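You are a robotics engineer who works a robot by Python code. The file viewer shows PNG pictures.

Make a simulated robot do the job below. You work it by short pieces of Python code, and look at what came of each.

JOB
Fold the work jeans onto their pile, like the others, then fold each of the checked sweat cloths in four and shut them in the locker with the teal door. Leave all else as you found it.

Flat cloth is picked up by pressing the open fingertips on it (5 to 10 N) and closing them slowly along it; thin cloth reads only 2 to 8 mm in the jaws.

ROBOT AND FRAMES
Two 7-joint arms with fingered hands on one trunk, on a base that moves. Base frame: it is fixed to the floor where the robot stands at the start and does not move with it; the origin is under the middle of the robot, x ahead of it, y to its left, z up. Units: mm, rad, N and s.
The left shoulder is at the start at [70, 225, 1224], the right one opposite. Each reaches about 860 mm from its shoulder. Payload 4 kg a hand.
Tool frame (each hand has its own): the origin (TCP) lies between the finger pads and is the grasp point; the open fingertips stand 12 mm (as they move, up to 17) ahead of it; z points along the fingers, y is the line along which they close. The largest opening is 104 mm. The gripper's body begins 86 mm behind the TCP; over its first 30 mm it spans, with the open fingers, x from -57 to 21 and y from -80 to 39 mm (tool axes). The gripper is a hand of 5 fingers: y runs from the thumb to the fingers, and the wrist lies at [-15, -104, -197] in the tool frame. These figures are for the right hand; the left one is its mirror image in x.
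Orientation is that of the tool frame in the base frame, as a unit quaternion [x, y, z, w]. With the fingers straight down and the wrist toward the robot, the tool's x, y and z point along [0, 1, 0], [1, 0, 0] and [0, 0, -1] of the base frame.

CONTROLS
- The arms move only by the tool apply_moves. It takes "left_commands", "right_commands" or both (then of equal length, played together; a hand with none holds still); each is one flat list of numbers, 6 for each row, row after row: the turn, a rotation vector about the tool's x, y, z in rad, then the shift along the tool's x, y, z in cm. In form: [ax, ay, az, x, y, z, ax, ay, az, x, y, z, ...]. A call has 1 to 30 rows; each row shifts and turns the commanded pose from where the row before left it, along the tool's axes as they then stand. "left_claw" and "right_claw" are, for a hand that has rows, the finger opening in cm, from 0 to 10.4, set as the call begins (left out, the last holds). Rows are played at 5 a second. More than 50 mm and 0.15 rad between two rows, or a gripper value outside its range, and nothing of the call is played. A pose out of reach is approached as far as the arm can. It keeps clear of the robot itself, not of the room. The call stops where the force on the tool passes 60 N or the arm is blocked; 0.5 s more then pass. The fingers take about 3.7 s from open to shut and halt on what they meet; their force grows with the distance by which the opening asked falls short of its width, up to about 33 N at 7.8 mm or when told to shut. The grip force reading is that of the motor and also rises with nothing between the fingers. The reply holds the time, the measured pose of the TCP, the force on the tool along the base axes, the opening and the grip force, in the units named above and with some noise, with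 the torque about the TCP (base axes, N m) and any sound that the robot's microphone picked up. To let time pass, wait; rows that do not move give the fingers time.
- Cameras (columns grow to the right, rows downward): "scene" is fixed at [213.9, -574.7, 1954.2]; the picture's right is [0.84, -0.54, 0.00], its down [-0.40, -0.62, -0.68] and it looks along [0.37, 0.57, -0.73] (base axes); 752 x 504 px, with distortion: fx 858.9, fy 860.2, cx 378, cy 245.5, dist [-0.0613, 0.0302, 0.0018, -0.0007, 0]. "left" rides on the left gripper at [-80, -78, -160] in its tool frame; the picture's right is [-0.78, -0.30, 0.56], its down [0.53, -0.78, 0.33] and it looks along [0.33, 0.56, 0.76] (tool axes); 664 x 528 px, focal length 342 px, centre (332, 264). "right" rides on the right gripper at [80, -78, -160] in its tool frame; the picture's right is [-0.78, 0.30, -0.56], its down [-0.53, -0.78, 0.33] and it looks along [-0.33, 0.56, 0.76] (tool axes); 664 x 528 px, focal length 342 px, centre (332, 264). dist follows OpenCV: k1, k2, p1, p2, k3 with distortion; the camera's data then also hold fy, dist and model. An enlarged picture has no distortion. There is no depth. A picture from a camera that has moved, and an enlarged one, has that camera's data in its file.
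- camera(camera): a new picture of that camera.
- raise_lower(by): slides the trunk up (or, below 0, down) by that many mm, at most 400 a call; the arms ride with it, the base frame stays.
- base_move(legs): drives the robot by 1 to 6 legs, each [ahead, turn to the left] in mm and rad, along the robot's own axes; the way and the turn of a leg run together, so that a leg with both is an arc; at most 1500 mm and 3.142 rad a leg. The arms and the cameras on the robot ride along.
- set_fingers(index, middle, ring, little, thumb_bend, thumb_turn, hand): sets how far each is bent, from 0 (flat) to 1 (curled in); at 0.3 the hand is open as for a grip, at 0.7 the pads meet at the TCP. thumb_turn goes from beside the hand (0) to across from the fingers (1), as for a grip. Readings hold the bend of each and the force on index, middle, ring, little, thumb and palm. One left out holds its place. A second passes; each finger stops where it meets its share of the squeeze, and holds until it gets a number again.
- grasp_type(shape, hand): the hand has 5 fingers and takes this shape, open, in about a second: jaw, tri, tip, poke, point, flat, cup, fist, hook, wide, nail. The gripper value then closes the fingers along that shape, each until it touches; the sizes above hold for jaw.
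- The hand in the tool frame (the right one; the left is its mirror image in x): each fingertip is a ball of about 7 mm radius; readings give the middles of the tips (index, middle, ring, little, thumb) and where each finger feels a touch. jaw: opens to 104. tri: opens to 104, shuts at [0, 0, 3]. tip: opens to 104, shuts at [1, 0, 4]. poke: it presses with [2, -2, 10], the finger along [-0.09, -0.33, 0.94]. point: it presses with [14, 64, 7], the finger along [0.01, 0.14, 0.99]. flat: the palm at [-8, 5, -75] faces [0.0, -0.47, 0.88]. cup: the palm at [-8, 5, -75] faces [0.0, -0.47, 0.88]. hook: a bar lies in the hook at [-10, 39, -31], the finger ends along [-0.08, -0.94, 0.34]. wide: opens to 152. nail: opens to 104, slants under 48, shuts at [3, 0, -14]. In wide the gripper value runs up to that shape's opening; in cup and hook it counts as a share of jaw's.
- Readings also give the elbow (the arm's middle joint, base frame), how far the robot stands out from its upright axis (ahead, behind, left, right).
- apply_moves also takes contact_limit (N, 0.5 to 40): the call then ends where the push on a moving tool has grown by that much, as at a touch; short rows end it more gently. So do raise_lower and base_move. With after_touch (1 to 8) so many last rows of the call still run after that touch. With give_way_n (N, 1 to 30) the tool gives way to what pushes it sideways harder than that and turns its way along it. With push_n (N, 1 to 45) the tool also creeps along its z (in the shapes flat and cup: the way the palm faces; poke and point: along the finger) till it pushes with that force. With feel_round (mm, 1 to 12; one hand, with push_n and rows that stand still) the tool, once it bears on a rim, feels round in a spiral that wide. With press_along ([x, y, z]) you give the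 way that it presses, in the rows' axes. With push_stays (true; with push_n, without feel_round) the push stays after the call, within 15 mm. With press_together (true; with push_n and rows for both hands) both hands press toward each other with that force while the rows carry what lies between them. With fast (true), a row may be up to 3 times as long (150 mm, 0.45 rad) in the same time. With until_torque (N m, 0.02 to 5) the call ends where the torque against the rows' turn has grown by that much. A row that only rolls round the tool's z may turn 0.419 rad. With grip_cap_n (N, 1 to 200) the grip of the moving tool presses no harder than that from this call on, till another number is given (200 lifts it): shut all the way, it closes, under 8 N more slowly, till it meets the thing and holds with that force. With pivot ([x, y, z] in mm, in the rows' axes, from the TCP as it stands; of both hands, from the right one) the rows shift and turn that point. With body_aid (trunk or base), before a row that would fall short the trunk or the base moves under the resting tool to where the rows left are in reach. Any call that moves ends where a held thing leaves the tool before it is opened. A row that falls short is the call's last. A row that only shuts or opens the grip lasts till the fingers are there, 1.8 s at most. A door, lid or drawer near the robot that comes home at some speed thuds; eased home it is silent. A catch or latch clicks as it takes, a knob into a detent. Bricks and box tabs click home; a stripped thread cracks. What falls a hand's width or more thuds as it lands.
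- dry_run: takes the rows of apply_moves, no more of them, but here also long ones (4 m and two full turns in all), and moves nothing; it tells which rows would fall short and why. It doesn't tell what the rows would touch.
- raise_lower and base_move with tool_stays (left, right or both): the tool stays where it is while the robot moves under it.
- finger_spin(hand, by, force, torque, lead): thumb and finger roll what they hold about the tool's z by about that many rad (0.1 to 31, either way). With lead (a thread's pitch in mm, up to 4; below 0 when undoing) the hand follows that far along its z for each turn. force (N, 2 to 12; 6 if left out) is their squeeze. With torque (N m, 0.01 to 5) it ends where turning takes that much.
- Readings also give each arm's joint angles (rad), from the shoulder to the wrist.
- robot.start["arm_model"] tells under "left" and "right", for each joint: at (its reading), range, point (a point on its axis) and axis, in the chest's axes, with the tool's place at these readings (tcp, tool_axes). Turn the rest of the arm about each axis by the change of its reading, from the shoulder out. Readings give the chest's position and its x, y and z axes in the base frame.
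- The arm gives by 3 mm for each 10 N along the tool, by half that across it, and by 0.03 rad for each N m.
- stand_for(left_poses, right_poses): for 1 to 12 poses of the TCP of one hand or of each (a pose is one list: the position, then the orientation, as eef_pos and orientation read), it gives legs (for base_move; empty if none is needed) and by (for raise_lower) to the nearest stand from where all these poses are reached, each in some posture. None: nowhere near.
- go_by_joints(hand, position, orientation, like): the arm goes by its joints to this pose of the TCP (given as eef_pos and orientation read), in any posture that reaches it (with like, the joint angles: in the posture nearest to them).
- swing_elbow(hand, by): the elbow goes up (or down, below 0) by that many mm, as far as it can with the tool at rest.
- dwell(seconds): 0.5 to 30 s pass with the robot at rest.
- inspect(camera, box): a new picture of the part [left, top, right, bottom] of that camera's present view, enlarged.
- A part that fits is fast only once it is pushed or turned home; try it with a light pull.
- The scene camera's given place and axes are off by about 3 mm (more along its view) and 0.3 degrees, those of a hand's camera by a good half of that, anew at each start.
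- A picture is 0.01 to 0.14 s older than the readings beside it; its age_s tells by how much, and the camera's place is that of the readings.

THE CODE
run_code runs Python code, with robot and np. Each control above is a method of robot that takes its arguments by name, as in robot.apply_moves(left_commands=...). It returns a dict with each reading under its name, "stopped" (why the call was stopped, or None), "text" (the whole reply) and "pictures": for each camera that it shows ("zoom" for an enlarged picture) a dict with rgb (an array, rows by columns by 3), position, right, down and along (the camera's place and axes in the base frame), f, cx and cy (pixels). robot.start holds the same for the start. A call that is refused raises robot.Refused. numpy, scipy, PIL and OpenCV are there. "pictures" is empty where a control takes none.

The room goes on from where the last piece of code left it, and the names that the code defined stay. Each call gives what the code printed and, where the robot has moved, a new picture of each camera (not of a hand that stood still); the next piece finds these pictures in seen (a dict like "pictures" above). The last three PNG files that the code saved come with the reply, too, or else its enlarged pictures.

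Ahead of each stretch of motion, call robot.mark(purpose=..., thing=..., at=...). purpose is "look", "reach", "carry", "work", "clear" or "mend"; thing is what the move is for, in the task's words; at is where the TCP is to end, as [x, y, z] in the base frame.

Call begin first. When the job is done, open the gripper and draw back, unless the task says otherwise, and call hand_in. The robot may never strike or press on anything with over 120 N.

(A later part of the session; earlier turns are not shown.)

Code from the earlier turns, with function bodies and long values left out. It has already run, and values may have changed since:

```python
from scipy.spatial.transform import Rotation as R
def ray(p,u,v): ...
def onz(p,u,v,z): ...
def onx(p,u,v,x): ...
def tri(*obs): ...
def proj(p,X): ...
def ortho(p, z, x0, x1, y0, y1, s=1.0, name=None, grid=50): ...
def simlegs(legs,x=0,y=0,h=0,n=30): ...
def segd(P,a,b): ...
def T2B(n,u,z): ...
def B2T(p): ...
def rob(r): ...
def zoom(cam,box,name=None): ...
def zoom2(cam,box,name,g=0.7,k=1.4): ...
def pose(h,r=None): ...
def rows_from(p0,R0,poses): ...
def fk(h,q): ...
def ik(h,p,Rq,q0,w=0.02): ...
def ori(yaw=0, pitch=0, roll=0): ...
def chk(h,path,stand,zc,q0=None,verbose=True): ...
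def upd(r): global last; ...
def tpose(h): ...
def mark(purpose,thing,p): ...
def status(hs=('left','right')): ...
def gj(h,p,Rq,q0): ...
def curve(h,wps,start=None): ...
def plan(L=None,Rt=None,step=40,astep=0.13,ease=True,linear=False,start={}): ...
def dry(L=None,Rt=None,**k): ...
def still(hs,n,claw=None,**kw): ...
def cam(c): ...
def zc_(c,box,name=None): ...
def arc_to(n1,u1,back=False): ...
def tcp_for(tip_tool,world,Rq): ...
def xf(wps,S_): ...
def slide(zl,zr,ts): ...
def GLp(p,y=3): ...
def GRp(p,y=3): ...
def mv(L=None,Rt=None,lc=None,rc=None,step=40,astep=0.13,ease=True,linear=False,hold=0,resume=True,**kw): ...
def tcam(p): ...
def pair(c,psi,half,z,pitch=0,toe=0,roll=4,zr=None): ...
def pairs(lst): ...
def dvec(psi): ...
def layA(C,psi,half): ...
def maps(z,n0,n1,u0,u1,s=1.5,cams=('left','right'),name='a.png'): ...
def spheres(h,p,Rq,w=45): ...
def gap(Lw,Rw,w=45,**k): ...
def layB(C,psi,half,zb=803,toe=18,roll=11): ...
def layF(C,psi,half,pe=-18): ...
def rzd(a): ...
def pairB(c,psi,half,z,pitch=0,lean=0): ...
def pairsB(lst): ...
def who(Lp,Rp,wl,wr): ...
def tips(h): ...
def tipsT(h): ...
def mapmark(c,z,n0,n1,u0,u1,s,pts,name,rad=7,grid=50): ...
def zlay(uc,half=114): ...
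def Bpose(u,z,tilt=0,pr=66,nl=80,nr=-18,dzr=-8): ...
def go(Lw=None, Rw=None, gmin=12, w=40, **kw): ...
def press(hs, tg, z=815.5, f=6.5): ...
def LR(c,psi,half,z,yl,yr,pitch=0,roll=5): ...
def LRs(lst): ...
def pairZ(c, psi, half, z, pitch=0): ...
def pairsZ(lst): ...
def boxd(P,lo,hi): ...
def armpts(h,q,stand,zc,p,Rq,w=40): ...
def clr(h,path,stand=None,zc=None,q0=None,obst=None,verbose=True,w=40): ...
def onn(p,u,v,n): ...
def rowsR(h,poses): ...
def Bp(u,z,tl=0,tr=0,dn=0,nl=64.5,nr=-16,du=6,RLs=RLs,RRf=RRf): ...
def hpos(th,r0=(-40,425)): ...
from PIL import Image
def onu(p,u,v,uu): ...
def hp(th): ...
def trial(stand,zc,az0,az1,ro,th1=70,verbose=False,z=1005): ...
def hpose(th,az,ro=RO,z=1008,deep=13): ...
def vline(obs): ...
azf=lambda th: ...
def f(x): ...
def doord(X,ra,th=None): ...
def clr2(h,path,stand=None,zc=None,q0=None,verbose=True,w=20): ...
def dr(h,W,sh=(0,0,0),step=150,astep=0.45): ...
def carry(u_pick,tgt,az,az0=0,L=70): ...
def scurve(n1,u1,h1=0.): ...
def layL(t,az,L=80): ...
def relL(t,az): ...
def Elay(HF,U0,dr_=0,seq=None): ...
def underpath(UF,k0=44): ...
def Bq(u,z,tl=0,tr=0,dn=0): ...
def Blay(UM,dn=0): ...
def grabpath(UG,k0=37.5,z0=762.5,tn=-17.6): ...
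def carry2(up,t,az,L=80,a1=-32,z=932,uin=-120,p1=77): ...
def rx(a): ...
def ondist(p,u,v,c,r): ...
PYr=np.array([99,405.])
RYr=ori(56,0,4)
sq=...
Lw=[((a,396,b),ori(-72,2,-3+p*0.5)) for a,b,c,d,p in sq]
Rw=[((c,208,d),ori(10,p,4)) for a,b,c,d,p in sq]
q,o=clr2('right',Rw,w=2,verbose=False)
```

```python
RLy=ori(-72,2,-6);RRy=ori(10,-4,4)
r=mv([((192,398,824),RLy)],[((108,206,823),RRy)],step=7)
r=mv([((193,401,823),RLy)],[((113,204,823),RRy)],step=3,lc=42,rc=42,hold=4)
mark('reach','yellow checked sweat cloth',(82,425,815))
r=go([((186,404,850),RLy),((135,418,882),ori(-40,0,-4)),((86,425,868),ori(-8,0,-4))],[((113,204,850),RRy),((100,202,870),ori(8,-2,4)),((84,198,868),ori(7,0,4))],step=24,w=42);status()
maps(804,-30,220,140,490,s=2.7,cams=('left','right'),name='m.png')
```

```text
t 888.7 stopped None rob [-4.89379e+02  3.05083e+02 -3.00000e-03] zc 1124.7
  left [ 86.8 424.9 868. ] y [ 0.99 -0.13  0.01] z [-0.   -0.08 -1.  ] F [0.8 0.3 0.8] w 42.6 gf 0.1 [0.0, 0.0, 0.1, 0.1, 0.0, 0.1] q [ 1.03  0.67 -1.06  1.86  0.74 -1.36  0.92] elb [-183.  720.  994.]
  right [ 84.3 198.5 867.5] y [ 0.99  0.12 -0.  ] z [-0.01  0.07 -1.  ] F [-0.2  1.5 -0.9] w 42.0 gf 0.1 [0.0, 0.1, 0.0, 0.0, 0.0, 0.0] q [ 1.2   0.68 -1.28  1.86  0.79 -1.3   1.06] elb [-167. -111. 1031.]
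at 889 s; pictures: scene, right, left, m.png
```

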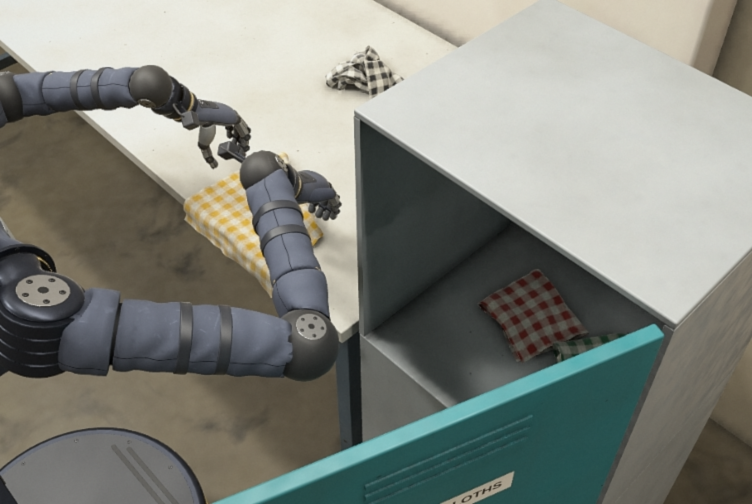

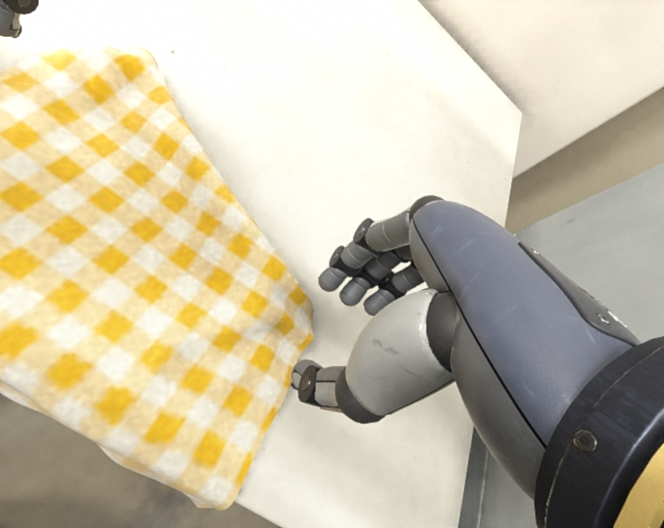

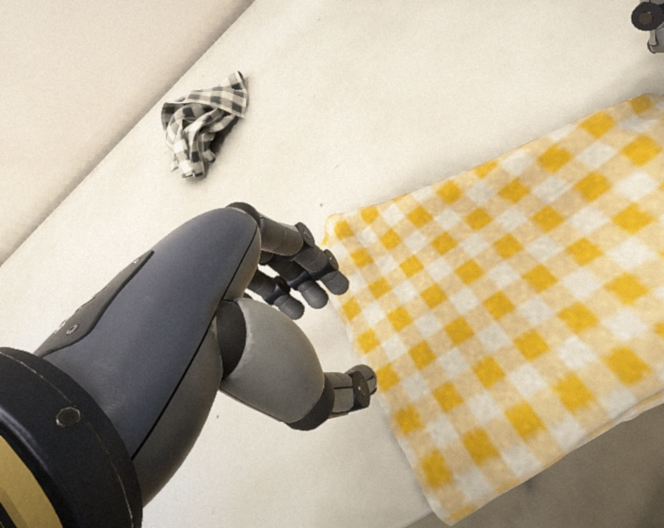

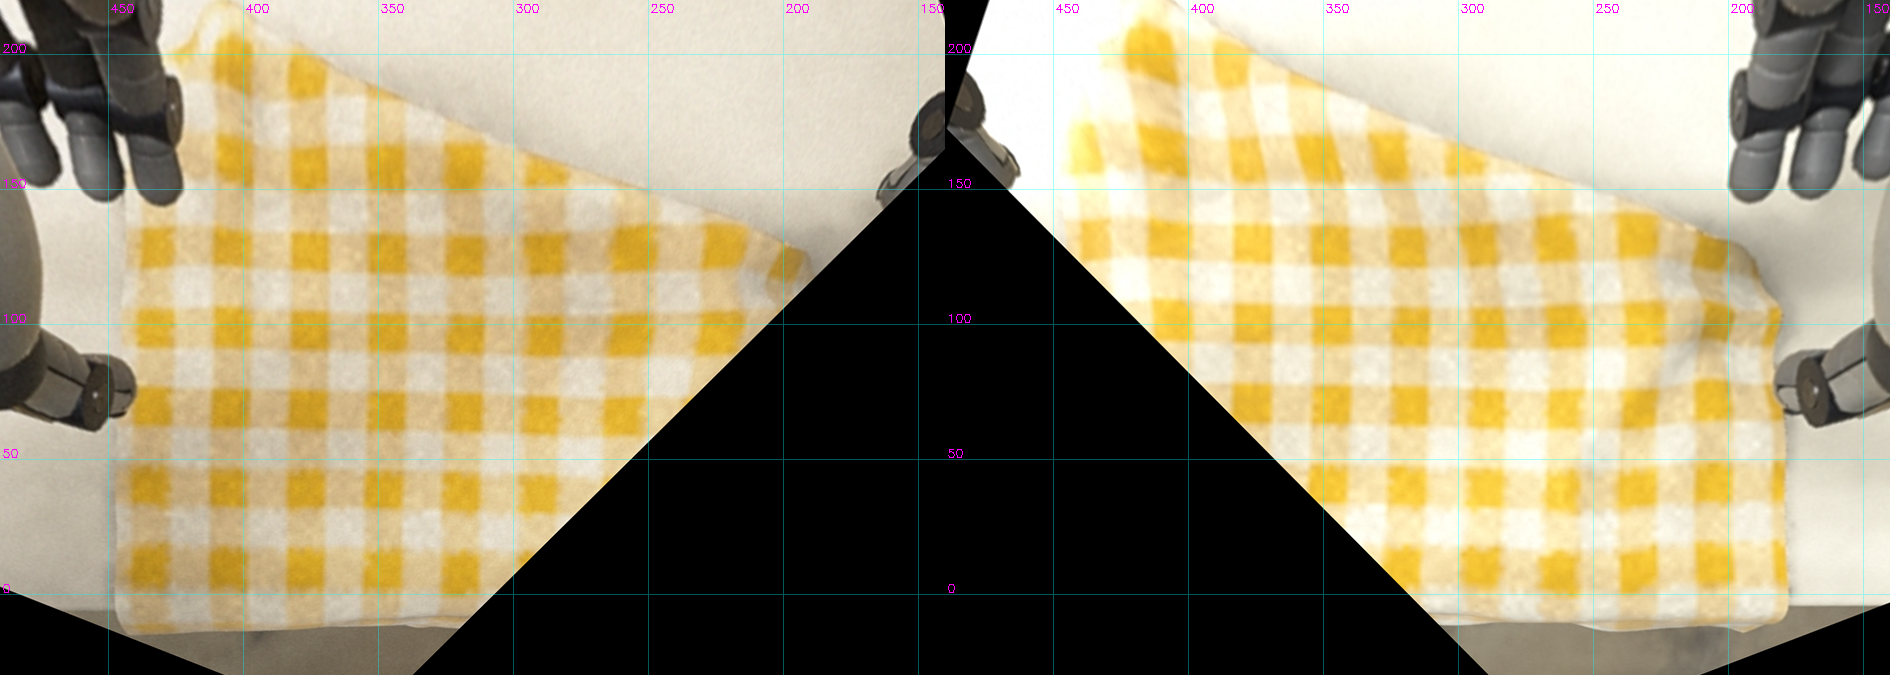

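```python
zr=zc_('right',[225,275,345,415],'zr.png')
zl=zc_('left',[570,70,664,190],'zl.png')
print(proj(zr,[[107,207,803],[107,190,803],[51,201,803]]).round())
```

```text
[[332. 154. 254.]
 [400. 203. 257.]
 [205. 432. 222.]]
at 889 s; pictures: zr.png, zl.png
```

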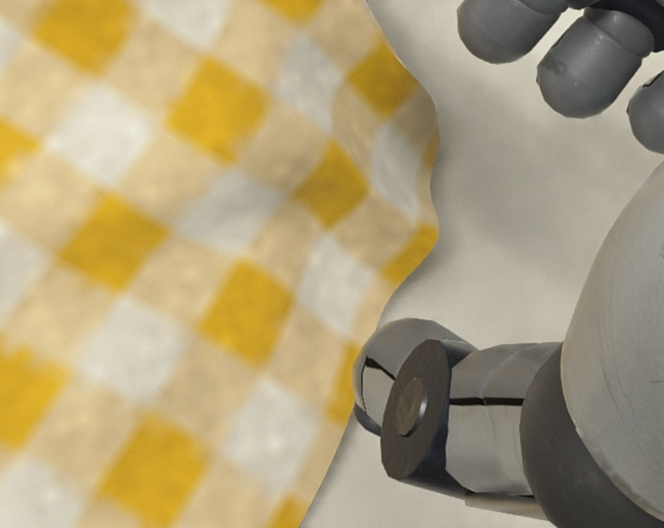

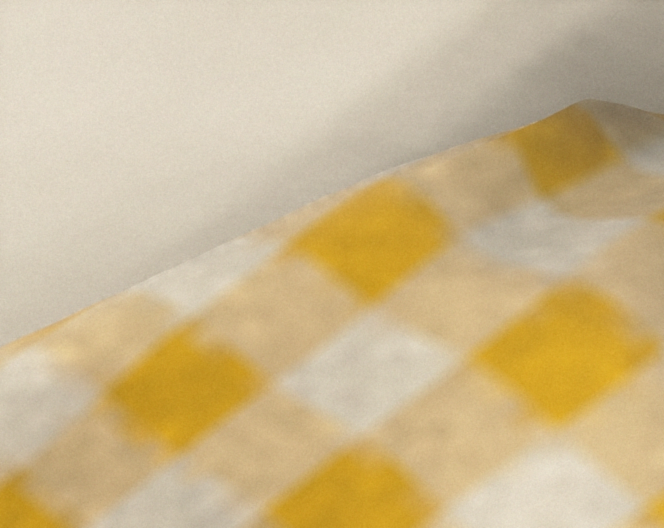

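```python
RLn=ori(-7,0,-4);RRn=ori(7,0,4);PL_=(77.5,425);PR_=(78.5,198)
mark('work','yellow checked sweat cloth',(*PL_,813))
r=go([((*PL_,836),RLn)],[((*PR_,836),RRn)],lc=40,rc=38,step=16,w=42)
r=press(['left','right'],{'left':(PL_,RLn),'right':(PR_,RRn)},z=813.5,f=6.5)
r=still(['left','right'],9,claw=0,push_n=6.5);status()
U0=305
Lw=[((77,423,860),RLn),((50,420,930),ori(-7,-4,-4)),((-10,U0+113,970),ori(-7,-8,-4))]
Rw=[((78,196,860),RRn),((50,194,930),ori(7,-4,4)),((-10,U0-113,970),ori(7,-8,4))]
r=go(Lw,Rw,step=24,w=10);status()
```

```text
t 896.0 stopped None rob [-4.89379e+02  3.05083e+02 -3.00000e-03] zc 1125.3
  left [ 76.3 424.3 812. ] y [ 0.99 -0.12  0.01] z [-0.   -0.07 -1.  ] F [ 0.  -2.   6.5] w 0.0 gf 33.5 [0.0, 0.0, 0.0, 0.0, 0.1, 0.0] q [ 0.93  0.67 -1.12  1.85  0.62 -1.26  0.97] elb [-198.  721.  972.]
  right [ 78.9 198.7 813.1] y [0.99 0.12 0.01] z [ 0.    0.07 -1.  ] F [-1.   1.4  6.4] w 0.0 gf 32.6 [0.0, 0.1, 0.1, 0.1, 0.0, 0.0] q [ 1.09  0.68 -1.32  1.83  0.66 -1.2   1.09] elb [-179. -111. 1004.]
t 898.7 stopped None rob [-4.89379e+02  3.05083e+02 -3.00000e-03] zc 1124.8
  left [ -8.8 418.2 968.2] y [ 0.98 -0.12 -0.14] z [-0.15 -0.05 -0.99] F [ 0.9 -1.4 -1.1] w 0.0 gf 3.2 [0.0, 0.0, 0.0, 0.0, 0.1, 0.0] q [ 1.2   0.67 -0.96  2.11  1.04 -1.77  1.09] elb [-164.  722. 1038.]
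  right [ -9.  192.1 965.2] y [ 0.98  0.12 -0.15] z [-0.15  0.05 -0.99] F [-0.6  1.5 -1.4] w 0.0 gf 33.0 [0.0, 0.1, 0.1, 0.1, 0.0, 0.0] q [ 1.34  0.73 -1.14  2.1   1.12 -1.65  1.15] elb [-166. -126. 1075.]
at 899 s; pictures: scene, right, left
```

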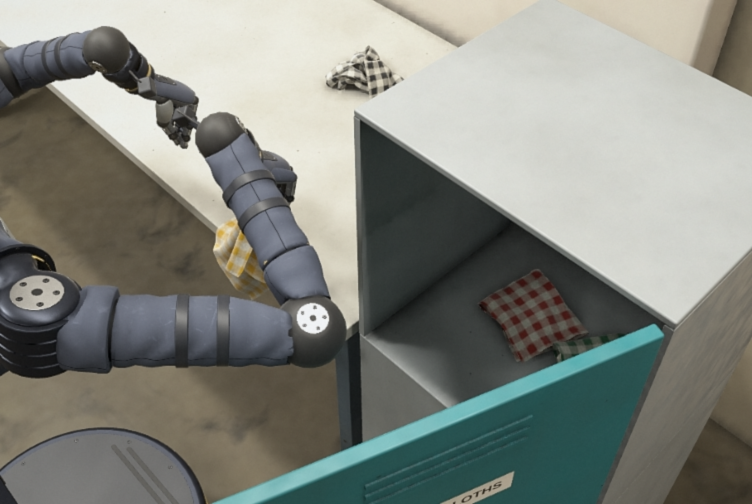

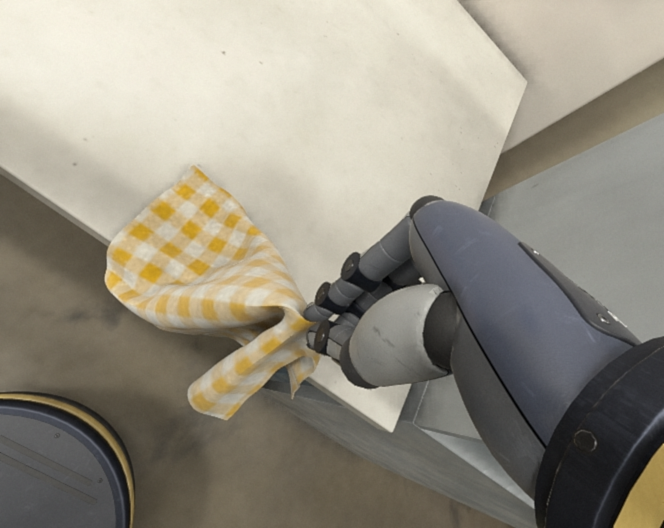

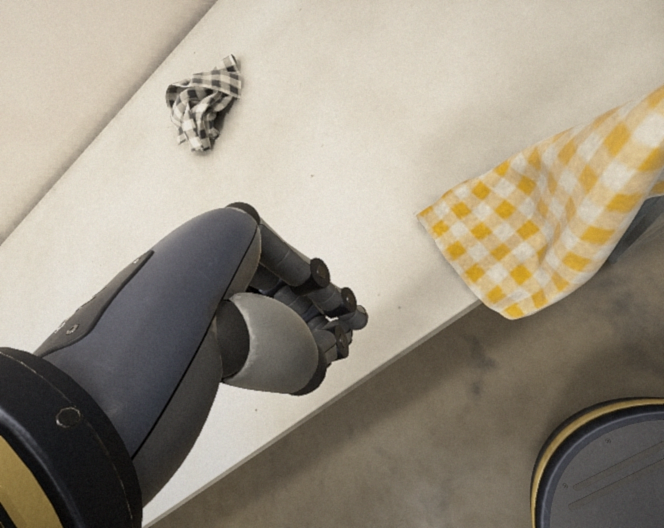

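```python
import inspect as _i
status()
```

```text
t 898.7 stopped None rob [-4.89379e+02  3.05083e+02 -3.00000e-03] zc 1124.8
  left [ -8.8 418.2 968.2] y [ 0.98 -0.12 -0.14] z [-0.15 -0.05 -0.99] F [ 0.9 -1.4 -1.1] w 0.0 gf 3.2 [0.0, 0.0, 0.0, 0.0, 0.1, 0.0] q [ 1.2   0.67 -0.96  2.11  1.04 -1.77  1.09] elb [-164.  722. 1038.]
  right [ -9.  192.1 965.2] y [ 0.98  0.12 -0.15] z [-0.15  0.05 -0.99] F [-0.6  1.5 -1.4] w 0.0 gf 33.0 [0.0, 0.1, 0.1, 0.1, 0.0, 0.0] q [ 1.34  0.73 -1.14  2.1   1.12 -1.65  1.15] elb [-166. -126. 1075.]
at 899 s; pictures: none, as the robot has not moved
```

```python
ps=cam('scene');pl=cam('left');pr=cam('right')
uv=proj(ps,[[-60,100,700],[300,480,802],[300,100,802],[-60,480,700],[0,200,1000]]);print(uv.round())
z=zc_('scene',[max(0,uv[:,0].min()-10),max(0,uv[:,1].min()-10),uv[:,0].max()+10,min(504,uv[:,1].max()+10)],'a.png')
Image.fromarray(np.hstack([pl['rgb'],pr['rgb']])).save('b.png')
Image.fromarray(ps['rgb']).save('c.png')
```

```text
[[ 283.  356. 1527.]
 [ 296.  123. 1807.]
 [ 426.  216. 1621.]
 [ 162.  243. 1713.]
 [ 257.  189. 1384.]]
at 902 s; pictures: a.png, b.png, c.png
```

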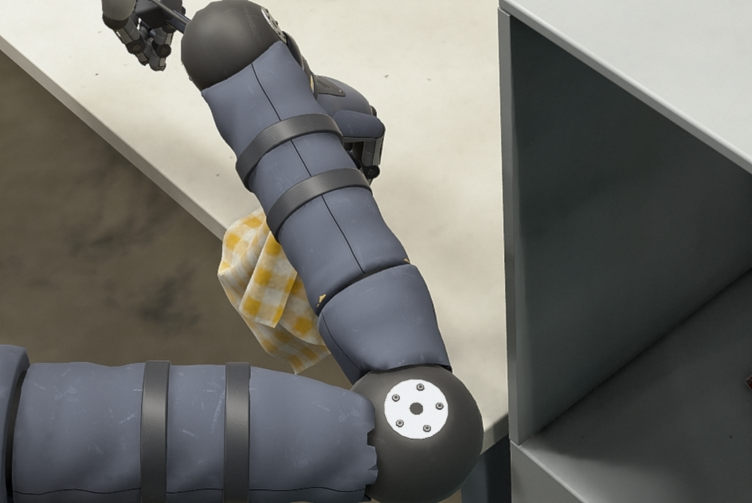

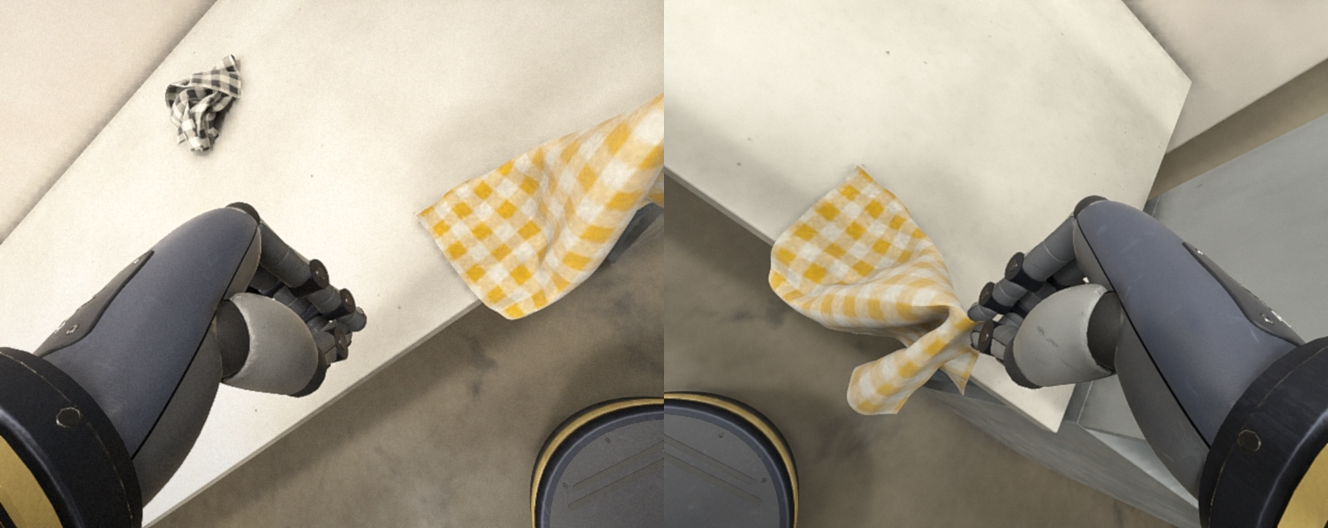

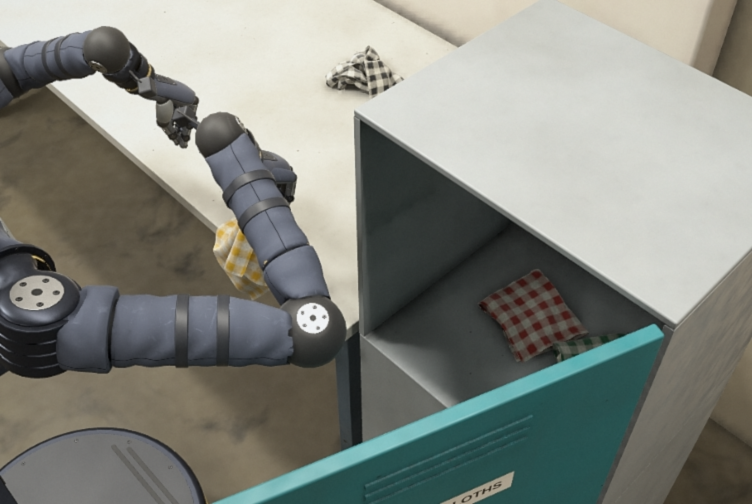

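```python
maps(803,-120,200,120,440,s=2.2,name='a.png')
z1=zc_('left',[400,80,664,340],'b.png');z2=zc_('right',[80,150,360,430],'c.png')
```

```text
at 902 s; pictures: a.png, b.png, c.png
```

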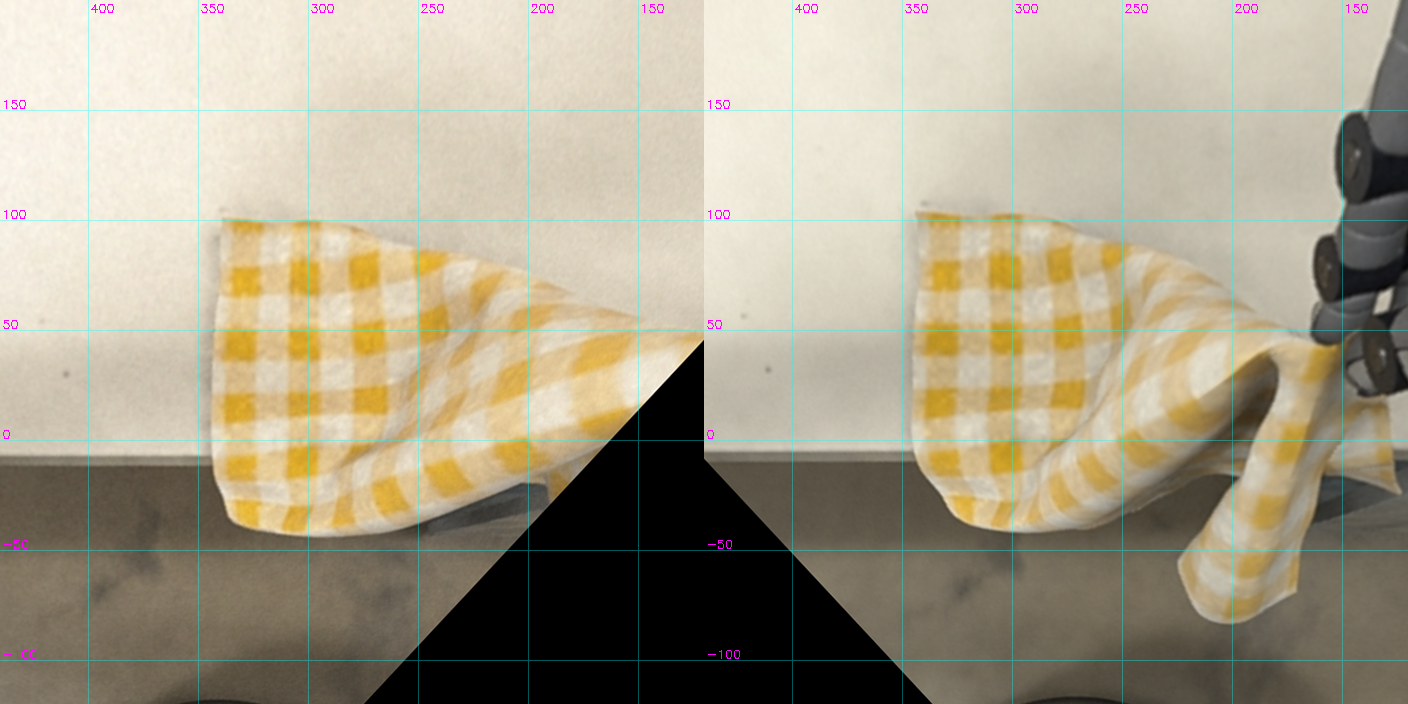

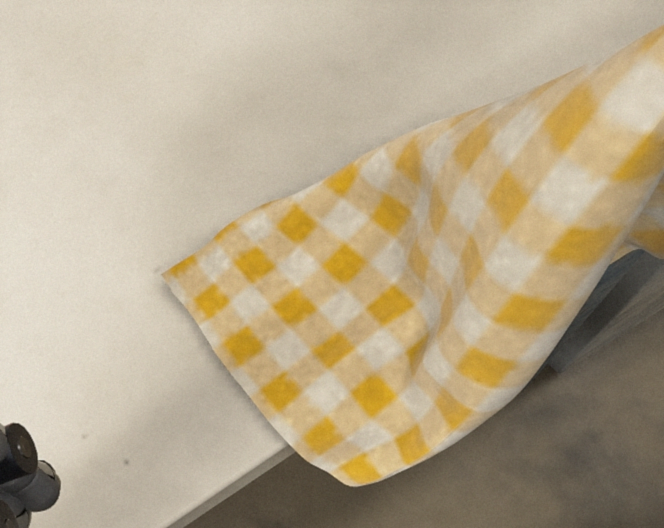

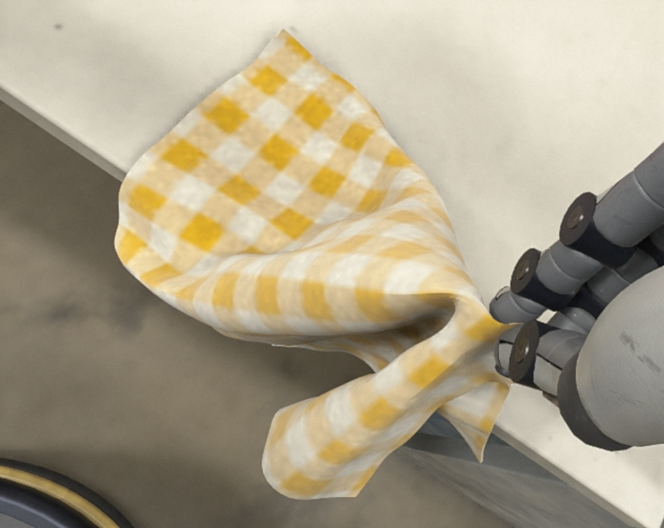

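```python
ks=list(globals().keys())
for k in ks[-45:]:
    v=globals()[k]
    if isinstance(v,R): print(k,'R y',v.apply([0,1,0]).round(2),'z',v.apply([0,0,1]).round(2))
    else: print(k,type(v).__name__,str(v)[:100].replace('\n',' ') if not isinstance(v,dict) else list(v.keys())[:5])
for k,v in list(globals().items()):
    if isinstance(v,R) and v.single: print(k,'y',v.apply([0,1,0]).round(2),'z',v.apply([0,0,1]).round(2))
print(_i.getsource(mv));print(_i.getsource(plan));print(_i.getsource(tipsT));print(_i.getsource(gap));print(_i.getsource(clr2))
```

```text
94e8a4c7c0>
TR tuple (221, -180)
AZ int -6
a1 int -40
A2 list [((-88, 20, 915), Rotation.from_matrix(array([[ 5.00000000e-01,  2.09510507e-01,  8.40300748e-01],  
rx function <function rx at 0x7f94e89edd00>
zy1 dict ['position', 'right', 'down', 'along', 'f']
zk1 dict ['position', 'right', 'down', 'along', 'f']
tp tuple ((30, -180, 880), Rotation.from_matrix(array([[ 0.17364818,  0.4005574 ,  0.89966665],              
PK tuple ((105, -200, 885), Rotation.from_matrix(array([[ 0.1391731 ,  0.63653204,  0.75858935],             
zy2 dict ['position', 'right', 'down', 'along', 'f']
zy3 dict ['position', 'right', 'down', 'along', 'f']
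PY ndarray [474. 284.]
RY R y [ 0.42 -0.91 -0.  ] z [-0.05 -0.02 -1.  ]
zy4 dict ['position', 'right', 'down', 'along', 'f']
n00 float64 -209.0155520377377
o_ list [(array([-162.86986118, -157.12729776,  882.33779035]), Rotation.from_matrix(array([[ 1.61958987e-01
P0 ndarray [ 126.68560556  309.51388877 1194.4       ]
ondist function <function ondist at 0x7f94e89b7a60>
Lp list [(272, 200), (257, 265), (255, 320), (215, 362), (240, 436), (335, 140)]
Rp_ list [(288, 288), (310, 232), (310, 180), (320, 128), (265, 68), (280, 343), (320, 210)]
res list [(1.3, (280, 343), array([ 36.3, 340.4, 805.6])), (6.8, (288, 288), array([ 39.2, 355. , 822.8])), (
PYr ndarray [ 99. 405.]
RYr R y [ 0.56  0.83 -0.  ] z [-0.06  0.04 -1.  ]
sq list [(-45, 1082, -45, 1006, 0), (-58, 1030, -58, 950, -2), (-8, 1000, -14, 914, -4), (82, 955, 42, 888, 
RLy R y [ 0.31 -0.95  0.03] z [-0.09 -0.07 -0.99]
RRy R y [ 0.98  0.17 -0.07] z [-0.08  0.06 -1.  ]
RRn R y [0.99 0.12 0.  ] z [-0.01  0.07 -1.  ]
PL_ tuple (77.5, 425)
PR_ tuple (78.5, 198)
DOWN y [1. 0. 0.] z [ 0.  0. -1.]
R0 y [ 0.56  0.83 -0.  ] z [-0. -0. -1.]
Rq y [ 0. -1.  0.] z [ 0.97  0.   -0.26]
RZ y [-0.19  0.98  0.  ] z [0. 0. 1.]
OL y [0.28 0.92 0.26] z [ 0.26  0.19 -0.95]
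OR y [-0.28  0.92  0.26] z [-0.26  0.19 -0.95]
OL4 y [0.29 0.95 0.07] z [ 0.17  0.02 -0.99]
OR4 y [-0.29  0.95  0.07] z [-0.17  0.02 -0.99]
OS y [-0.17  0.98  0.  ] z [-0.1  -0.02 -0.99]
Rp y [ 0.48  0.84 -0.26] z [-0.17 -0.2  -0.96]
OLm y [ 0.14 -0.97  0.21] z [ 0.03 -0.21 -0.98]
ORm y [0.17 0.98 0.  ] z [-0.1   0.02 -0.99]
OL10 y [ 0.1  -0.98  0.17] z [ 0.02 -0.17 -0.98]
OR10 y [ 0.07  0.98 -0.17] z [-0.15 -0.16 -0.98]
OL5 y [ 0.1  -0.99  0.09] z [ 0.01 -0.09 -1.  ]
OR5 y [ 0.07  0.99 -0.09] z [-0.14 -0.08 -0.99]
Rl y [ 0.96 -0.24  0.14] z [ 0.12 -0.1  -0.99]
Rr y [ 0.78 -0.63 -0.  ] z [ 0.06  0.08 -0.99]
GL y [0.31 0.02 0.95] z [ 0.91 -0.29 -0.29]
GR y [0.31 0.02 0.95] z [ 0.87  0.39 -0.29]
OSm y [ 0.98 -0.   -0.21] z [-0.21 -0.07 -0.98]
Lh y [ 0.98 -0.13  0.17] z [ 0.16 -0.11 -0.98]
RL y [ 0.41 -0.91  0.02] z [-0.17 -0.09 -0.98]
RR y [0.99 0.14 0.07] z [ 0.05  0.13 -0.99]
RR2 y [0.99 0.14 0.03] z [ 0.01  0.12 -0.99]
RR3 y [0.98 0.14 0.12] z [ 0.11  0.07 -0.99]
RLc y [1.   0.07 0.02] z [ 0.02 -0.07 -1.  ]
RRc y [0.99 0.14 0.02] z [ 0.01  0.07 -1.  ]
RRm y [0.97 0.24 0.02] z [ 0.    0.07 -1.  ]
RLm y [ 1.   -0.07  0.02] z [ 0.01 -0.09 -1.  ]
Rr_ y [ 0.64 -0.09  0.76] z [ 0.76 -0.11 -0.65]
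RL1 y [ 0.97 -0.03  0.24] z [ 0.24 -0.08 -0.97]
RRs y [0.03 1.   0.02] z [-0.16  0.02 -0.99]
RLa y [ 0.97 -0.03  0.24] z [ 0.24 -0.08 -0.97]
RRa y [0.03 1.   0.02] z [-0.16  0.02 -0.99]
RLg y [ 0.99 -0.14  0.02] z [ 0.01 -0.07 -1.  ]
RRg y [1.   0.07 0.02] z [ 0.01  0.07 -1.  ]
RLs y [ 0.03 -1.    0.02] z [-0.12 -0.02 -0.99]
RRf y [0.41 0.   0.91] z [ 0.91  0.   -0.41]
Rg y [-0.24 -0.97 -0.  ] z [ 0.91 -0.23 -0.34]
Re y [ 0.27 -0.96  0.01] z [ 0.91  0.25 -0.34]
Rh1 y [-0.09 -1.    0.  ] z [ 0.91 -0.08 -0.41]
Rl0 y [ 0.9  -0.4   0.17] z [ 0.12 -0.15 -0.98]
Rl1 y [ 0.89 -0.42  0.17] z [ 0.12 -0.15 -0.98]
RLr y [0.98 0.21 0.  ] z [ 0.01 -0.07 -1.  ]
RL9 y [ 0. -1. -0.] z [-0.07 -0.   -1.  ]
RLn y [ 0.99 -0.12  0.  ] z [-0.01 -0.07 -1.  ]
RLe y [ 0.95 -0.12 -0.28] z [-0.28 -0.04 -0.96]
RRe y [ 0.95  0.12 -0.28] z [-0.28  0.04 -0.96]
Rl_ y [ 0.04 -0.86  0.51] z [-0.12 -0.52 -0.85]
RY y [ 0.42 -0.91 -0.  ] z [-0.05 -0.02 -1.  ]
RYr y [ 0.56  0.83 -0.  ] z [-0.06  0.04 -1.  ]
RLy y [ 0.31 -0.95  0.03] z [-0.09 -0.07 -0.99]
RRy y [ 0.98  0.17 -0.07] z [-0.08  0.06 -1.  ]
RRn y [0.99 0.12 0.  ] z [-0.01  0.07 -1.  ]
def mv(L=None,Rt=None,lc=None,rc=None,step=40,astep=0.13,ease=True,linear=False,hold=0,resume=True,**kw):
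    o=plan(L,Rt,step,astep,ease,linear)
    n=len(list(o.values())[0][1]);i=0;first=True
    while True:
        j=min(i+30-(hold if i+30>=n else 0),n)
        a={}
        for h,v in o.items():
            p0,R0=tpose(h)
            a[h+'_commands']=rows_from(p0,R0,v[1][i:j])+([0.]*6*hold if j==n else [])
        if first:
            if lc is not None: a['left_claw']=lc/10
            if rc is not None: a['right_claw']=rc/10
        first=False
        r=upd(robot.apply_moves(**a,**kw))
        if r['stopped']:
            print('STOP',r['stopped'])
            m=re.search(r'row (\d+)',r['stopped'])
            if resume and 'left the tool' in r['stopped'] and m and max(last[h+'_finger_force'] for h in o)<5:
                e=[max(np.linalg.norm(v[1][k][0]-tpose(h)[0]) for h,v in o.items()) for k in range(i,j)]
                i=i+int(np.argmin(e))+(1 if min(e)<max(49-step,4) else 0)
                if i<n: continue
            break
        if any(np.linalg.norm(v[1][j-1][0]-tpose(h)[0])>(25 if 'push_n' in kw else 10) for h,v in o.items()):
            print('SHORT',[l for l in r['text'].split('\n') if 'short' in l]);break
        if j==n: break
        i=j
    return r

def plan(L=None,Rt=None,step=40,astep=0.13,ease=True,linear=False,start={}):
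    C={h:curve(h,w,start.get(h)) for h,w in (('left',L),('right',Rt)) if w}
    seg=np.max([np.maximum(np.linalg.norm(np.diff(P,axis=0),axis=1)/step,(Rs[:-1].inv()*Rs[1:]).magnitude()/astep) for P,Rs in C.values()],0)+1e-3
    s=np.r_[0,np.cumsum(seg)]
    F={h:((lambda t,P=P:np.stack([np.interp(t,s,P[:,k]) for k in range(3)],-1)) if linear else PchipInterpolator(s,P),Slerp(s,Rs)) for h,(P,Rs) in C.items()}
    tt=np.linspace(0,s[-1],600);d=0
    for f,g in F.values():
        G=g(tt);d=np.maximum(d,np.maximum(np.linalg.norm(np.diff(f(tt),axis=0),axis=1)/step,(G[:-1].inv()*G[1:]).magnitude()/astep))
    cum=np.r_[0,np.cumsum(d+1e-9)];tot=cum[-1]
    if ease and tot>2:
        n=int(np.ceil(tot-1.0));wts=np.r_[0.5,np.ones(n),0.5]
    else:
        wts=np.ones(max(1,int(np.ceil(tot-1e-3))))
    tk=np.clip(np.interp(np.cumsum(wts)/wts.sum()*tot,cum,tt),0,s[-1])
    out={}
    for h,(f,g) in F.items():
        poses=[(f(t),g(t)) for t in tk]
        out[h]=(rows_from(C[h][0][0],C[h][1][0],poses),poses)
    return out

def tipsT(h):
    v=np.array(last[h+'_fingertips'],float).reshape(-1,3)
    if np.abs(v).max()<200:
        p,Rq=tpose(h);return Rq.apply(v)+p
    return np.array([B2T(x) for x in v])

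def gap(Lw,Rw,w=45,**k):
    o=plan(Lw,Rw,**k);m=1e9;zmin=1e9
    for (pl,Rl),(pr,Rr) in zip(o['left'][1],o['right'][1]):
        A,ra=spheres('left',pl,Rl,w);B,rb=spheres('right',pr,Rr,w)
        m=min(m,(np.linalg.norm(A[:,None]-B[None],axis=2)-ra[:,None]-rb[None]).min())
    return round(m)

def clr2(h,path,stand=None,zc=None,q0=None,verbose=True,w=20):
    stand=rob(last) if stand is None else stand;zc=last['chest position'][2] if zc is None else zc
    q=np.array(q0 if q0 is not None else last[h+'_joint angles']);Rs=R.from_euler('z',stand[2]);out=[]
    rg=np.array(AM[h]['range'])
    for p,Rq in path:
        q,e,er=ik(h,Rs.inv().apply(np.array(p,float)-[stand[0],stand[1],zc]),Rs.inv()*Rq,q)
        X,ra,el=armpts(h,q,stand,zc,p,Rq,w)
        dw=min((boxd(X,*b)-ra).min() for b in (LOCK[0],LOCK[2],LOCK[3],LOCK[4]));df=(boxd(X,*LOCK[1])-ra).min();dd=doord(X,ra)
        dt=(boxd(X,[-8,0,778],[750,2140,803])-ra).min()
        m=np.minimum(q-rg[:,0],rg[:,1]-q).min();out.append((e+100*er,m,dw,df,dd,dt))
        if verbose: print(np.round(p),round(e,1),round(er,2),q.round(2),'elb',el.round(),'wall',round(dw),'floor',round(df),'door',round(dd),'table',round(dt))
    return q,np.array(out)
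at 902 s; pictures: none, as the robot has not moved
```

```python
RLq=ori(-25,0,-4)
Lw=[((25,350,900),ori(-20,-3,-4)),((47,320,836),RLq)]
print(gap(Lw,[tpose('right')]*2,42))
print(gap([((47,320,814),RLq)],[tpose('right')],42))
mark('mend','yellow sweat cloth',(47,320,813.5))
r=go(Lw,None,lc=42,step=30,w=42)
r=press(['left'],{'left':((47,320),RLq)},z=814,f=4)
status();print(tipsT('left').round(1))
```

```text
34
47
t 905.0 stopped None rob [-4.89379e+02  3.05083e+02 -3.00000e-03] zc 1124.9
  left [ 47.2 320.8 813. ] y [ 0.91 -0.42 -0.  ] z [-0.03 -0.06 -1.  ] F [-0.4 -0.3  2.5] w 42.0 gf 0.1 [0.1, 0.1, 0.0, 0.0, 0.1, 0.0] q [ 0.97  0.49 -1.19  1.82  0.67 -1.24  0.81] elb [-168.  668.  962.]
  right [ -8.8 192.4 964.9] y [ 0.98  0.12 -0.15] z [-0.16  0.05 -0.99] F [-0.1  2.  -1.3] w 0.0 gf 32.7 [0.0, 0.1, 0.1, 0.1, 0.0, 0.0] q [ 1.34  0.72 -1.14  2.1   1.12 -1.65  1.15] elb [-166. -126. 1075.]
[[ 70.2 303.  809.9]
 [ 76.7 319.3 808. ]
 [ 83.6 333.1 811.7]
 [ 93.3 346.8 822.2]
 [ 20.6 333.2 810.3]]
at 905 s; pictures: scene, left
```

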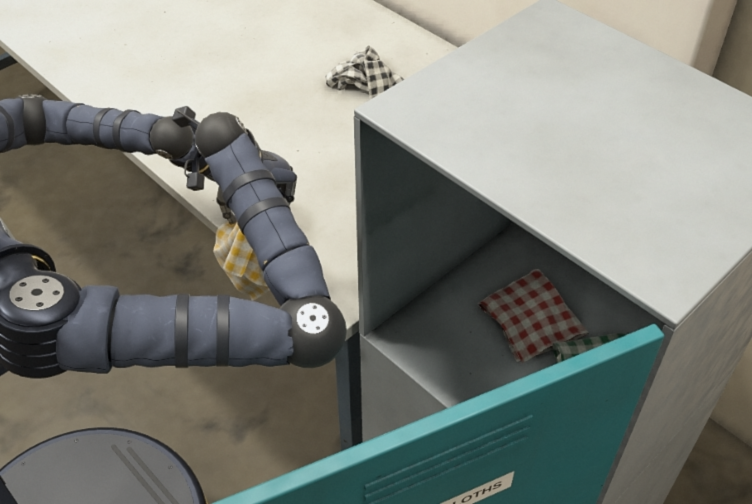

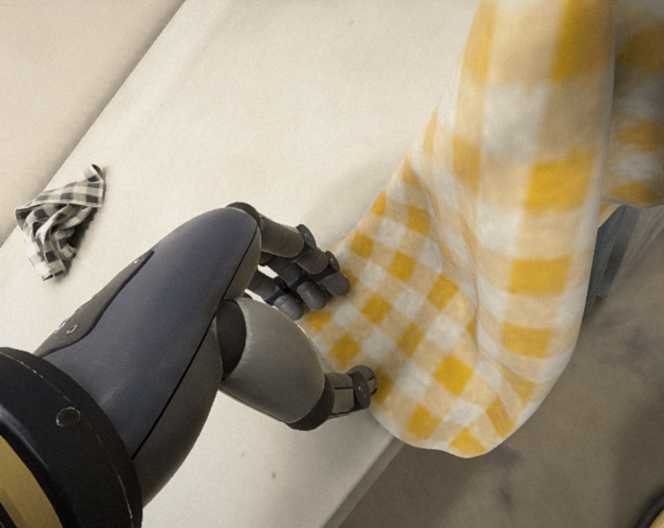

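```python
r=still(['left'],3,push_n=5.5);status(['left'])
zl=tpose('left')[0][2]
mark('mend','yellow sweat cloth',(148,410,zl))
r=go([((148,410,zl),ori(-15,0,-4))],[((66,194,850),ori(7,-4,4))],step=16,w=42)
status()
maps(803,-100,240,120,480,s=1.9)
```

```text
t 906.1 stopped None rob [-4.89379e+02  3.05083e+02 -3.00000e-03] zc 1125.0
  left [ 46.6 320.6 813.1] y [ 0.91 -0.42 -0.  ] z [-0.03 -0.06 -1.  ] F [0.2 0.4 6.3] w 39.4 gf 0.1 [0.0, 0.0, 0.0, 0.0, 0.0, 0.0] q [ 0.97  0.49 -1.19  1.82  0.67 -1.24  0.81] elb [-167.  668.  962.]
t 908.6 stopped None rob [-4.89379e+02  3.05083e+02 -3.00000e-03] zc 1125.3
  left [147.7 408.7 813.5] y [ 0.97 -0.26  0.01] z [-0.01 -0.08 -1.  ] F [-1.  -2.7  7.1] w 39.4 gf 0.1 [0.1, 0.0, 0.1, 0.0, 0.0, 0.1] q [ 1.02  0.54 -1.1   1.52  0.78 -1.11  0.66] elb [-166.  683.  979.]
  right [ 65.7 193.6 850.3] y [ 0.99  0.12 -0.07] z [-0.08  0.06 -1.  ] F [-0.5  1.5 -0.3] w 0.0 gf 33.1 [0.0, 0.0, 0.1, 0.1, 0.0, 0.0] q [ 1.15  0.68 -1.27  1.87  0.82 -1.32  1.04] elb [-173. -114. 1022.]
at 909 s; pictures: scene, right, left, a.png
```

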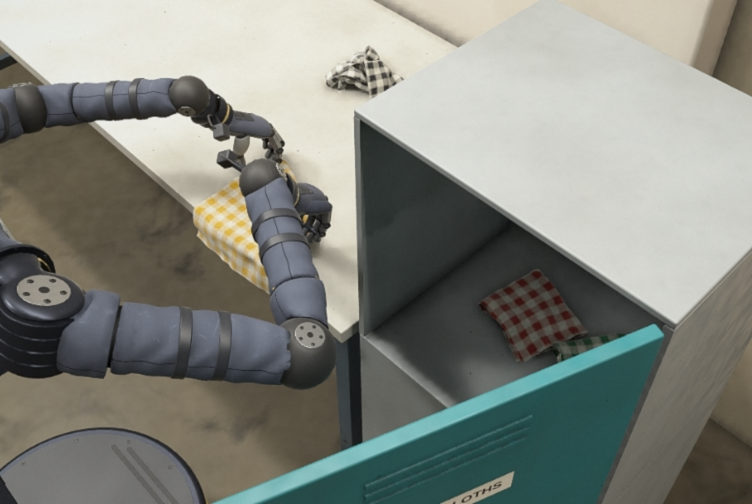

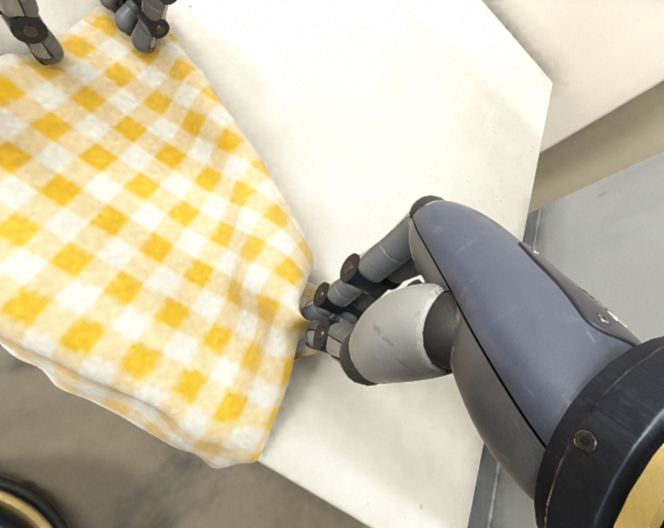

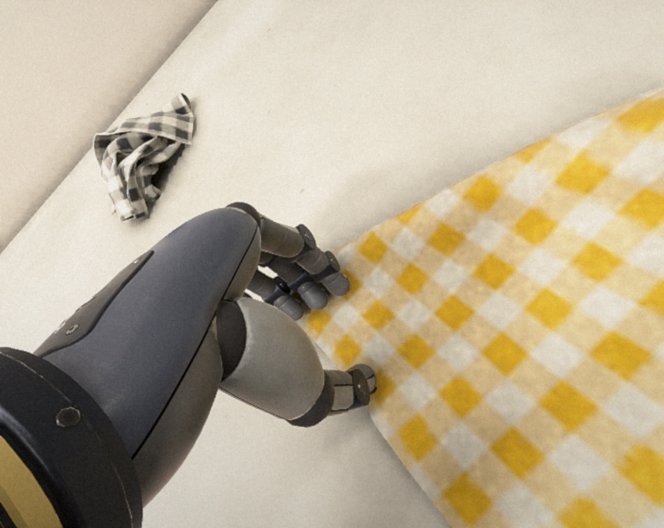

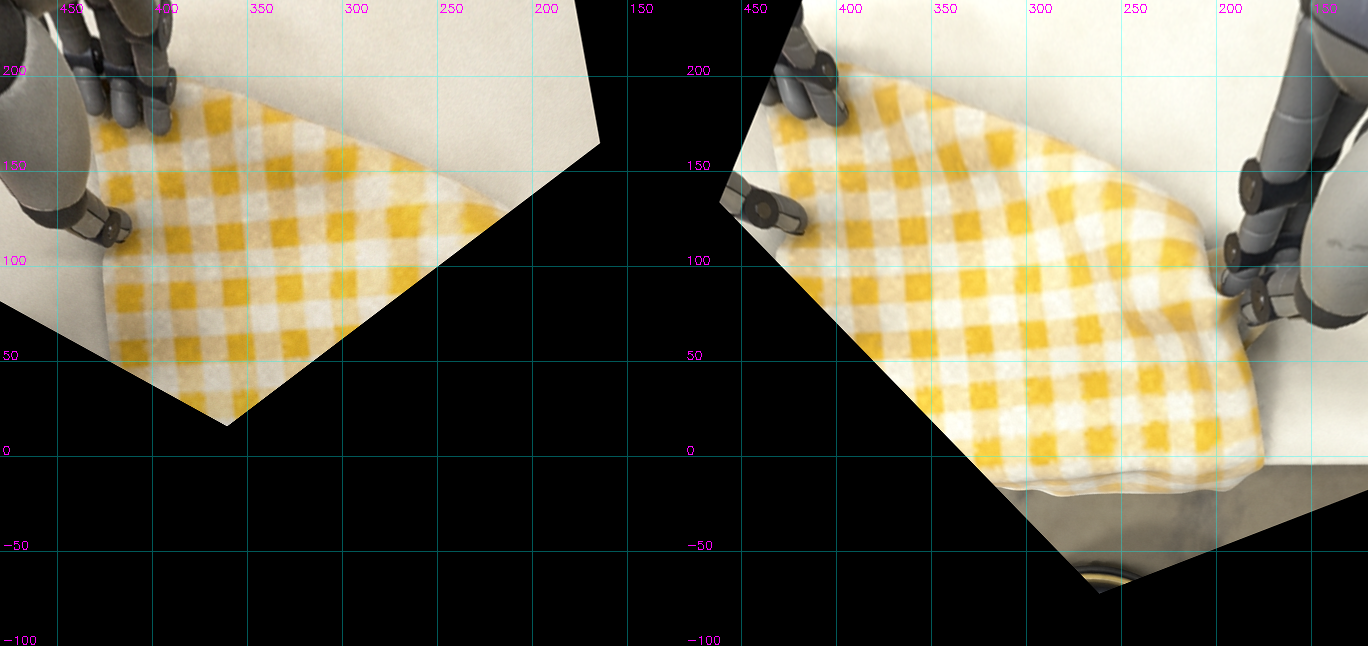

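```python
RLq=ori(-5,0,-4);P=(63,402)
mark('mend','yellow sweat cloth',(*P,813.5))
r=go([((144,408,830),ori(-14,0,-4)),((100,404,840),ori(-9,0,-4)),((*P,830),RLq)],None,lc=42,step=22,w=42)
r=press(['left'],{'left':(P,RLq)},z=813.5,f=6.5)
status(['left']);print(tipsT('left').round(1))
maps(803,-20,160,330,480,s=3.5,cams=('left',))
```

```text
t 912.4 stopped None rob [-4.89379e+02  3.05083e+02 -3.00000e-03] zc 1125.6
  left [ 63.1 401.8 812.9] y [ 1.   -0.09 -0.  ] z [-0.01 -0.07 -1.  ] F [1. 0. 6.] w 40.9 gf 0.1 [0.0, 0.0, 0.0, 0.1, 0.0, 0.0] q [ 0.92  0.62 -1.13  1.88  0.57 -1.35  1.05] elb [-191.  706.  964.]
[[ 90.8 392.8 809.7]
 [ 91.8 409.7 809.6]
 [ 93.4 425.6 811.5]
 [ 97.9 441.8 822. ]
 [ 34.  403.8 809.9]]
at 912 s; pictures: scene, left, a.png
```

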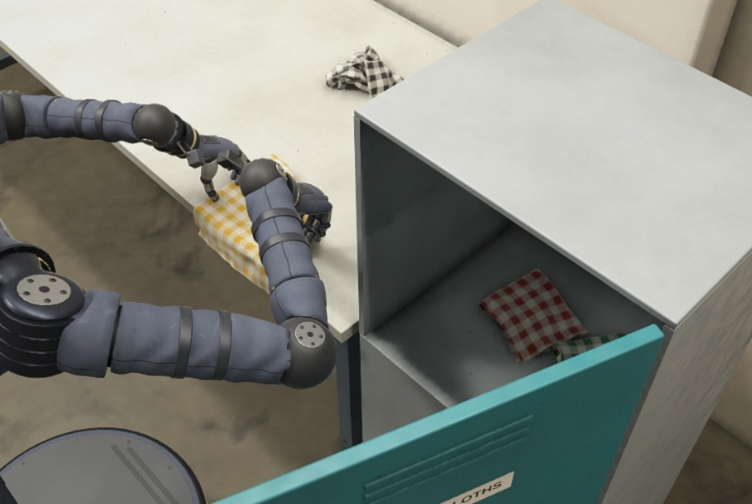

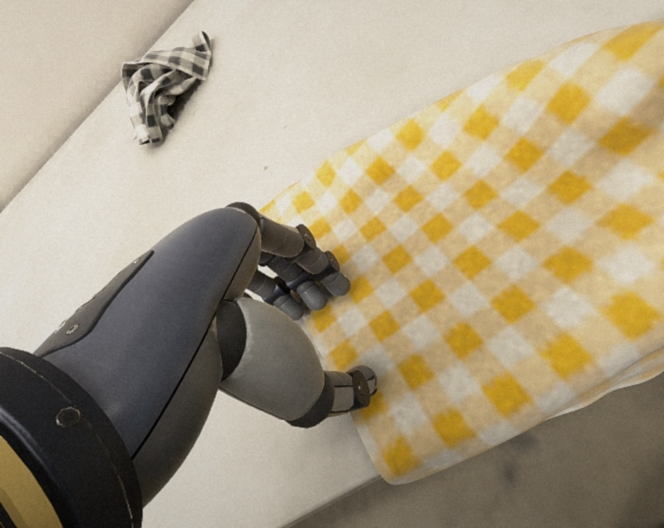

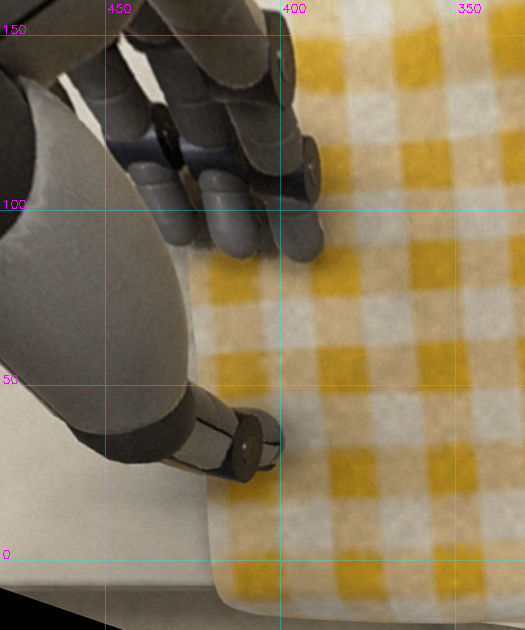

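```python
r=still(['left'],9,claw=0,push_n=6.5);status(['left'])
mark('work','yellow sweat cloth',(45,412,870))
r=go([((58,408,840),ori(-6,-2,-4)),((48,414,872),ori(-7,-4,-4))],[((60,192,858),ori(7,-4,4)),((48,190,872),ori(7,-4,4))],step=15,w=2)
status()
```

```text
t 916.4 stopped None rob [-4.89379e+02  3.05083e+02 -3.00000e-03] zc 1125.6
  left [ 62.7 401.  812.9] y [ 1.   -0.09 -0.01] z [-0.01 -0.07 -1.  ] F [0.4 0.1 6.4] w 0.0 gf 32.6 [0.1, 0.0, 0.0, 0.0, 0.1, 0.0] q [ 0.92  0.61 -1.13  1.88  0.57 -1.35  1.05] elb [-191.  705.  964.]
t 918.1 stopped None rob [-4.89379e+02  3.05083e+02 -3.00000e-03] zc 1125.5
  left [ 48.8 414.7 867.8] y [ 0.99 -0.12 -0.07] z [-0.08 -0.06 -0.99] F [-0.1  0.5 -0.8] w 0.0 gf 33.2 [0.1, 0.0, 0.0, 0.1, 0.1, 0.0] q [ 1.01  0.65 -1.05  1.95  0.76 -1.48  0.99] elb [-184.  717.  989.]
  right [ 48.9 190.3 871.2] y [ 0.99  0.12 -0.07] z [-0.08  0.06 -1.  ] F [-0.3  0.8 -0.7] w 0.0 gf 33.0 [0.1, 0.0, 0.0, 0.0, 0.0, 0.0] q [ 1.17  0.72 -1.24  1.95  0.85 -1.38  1.07] elb [-178. -122. 1030.]
at 918 s; pictures: scene, right, left
```

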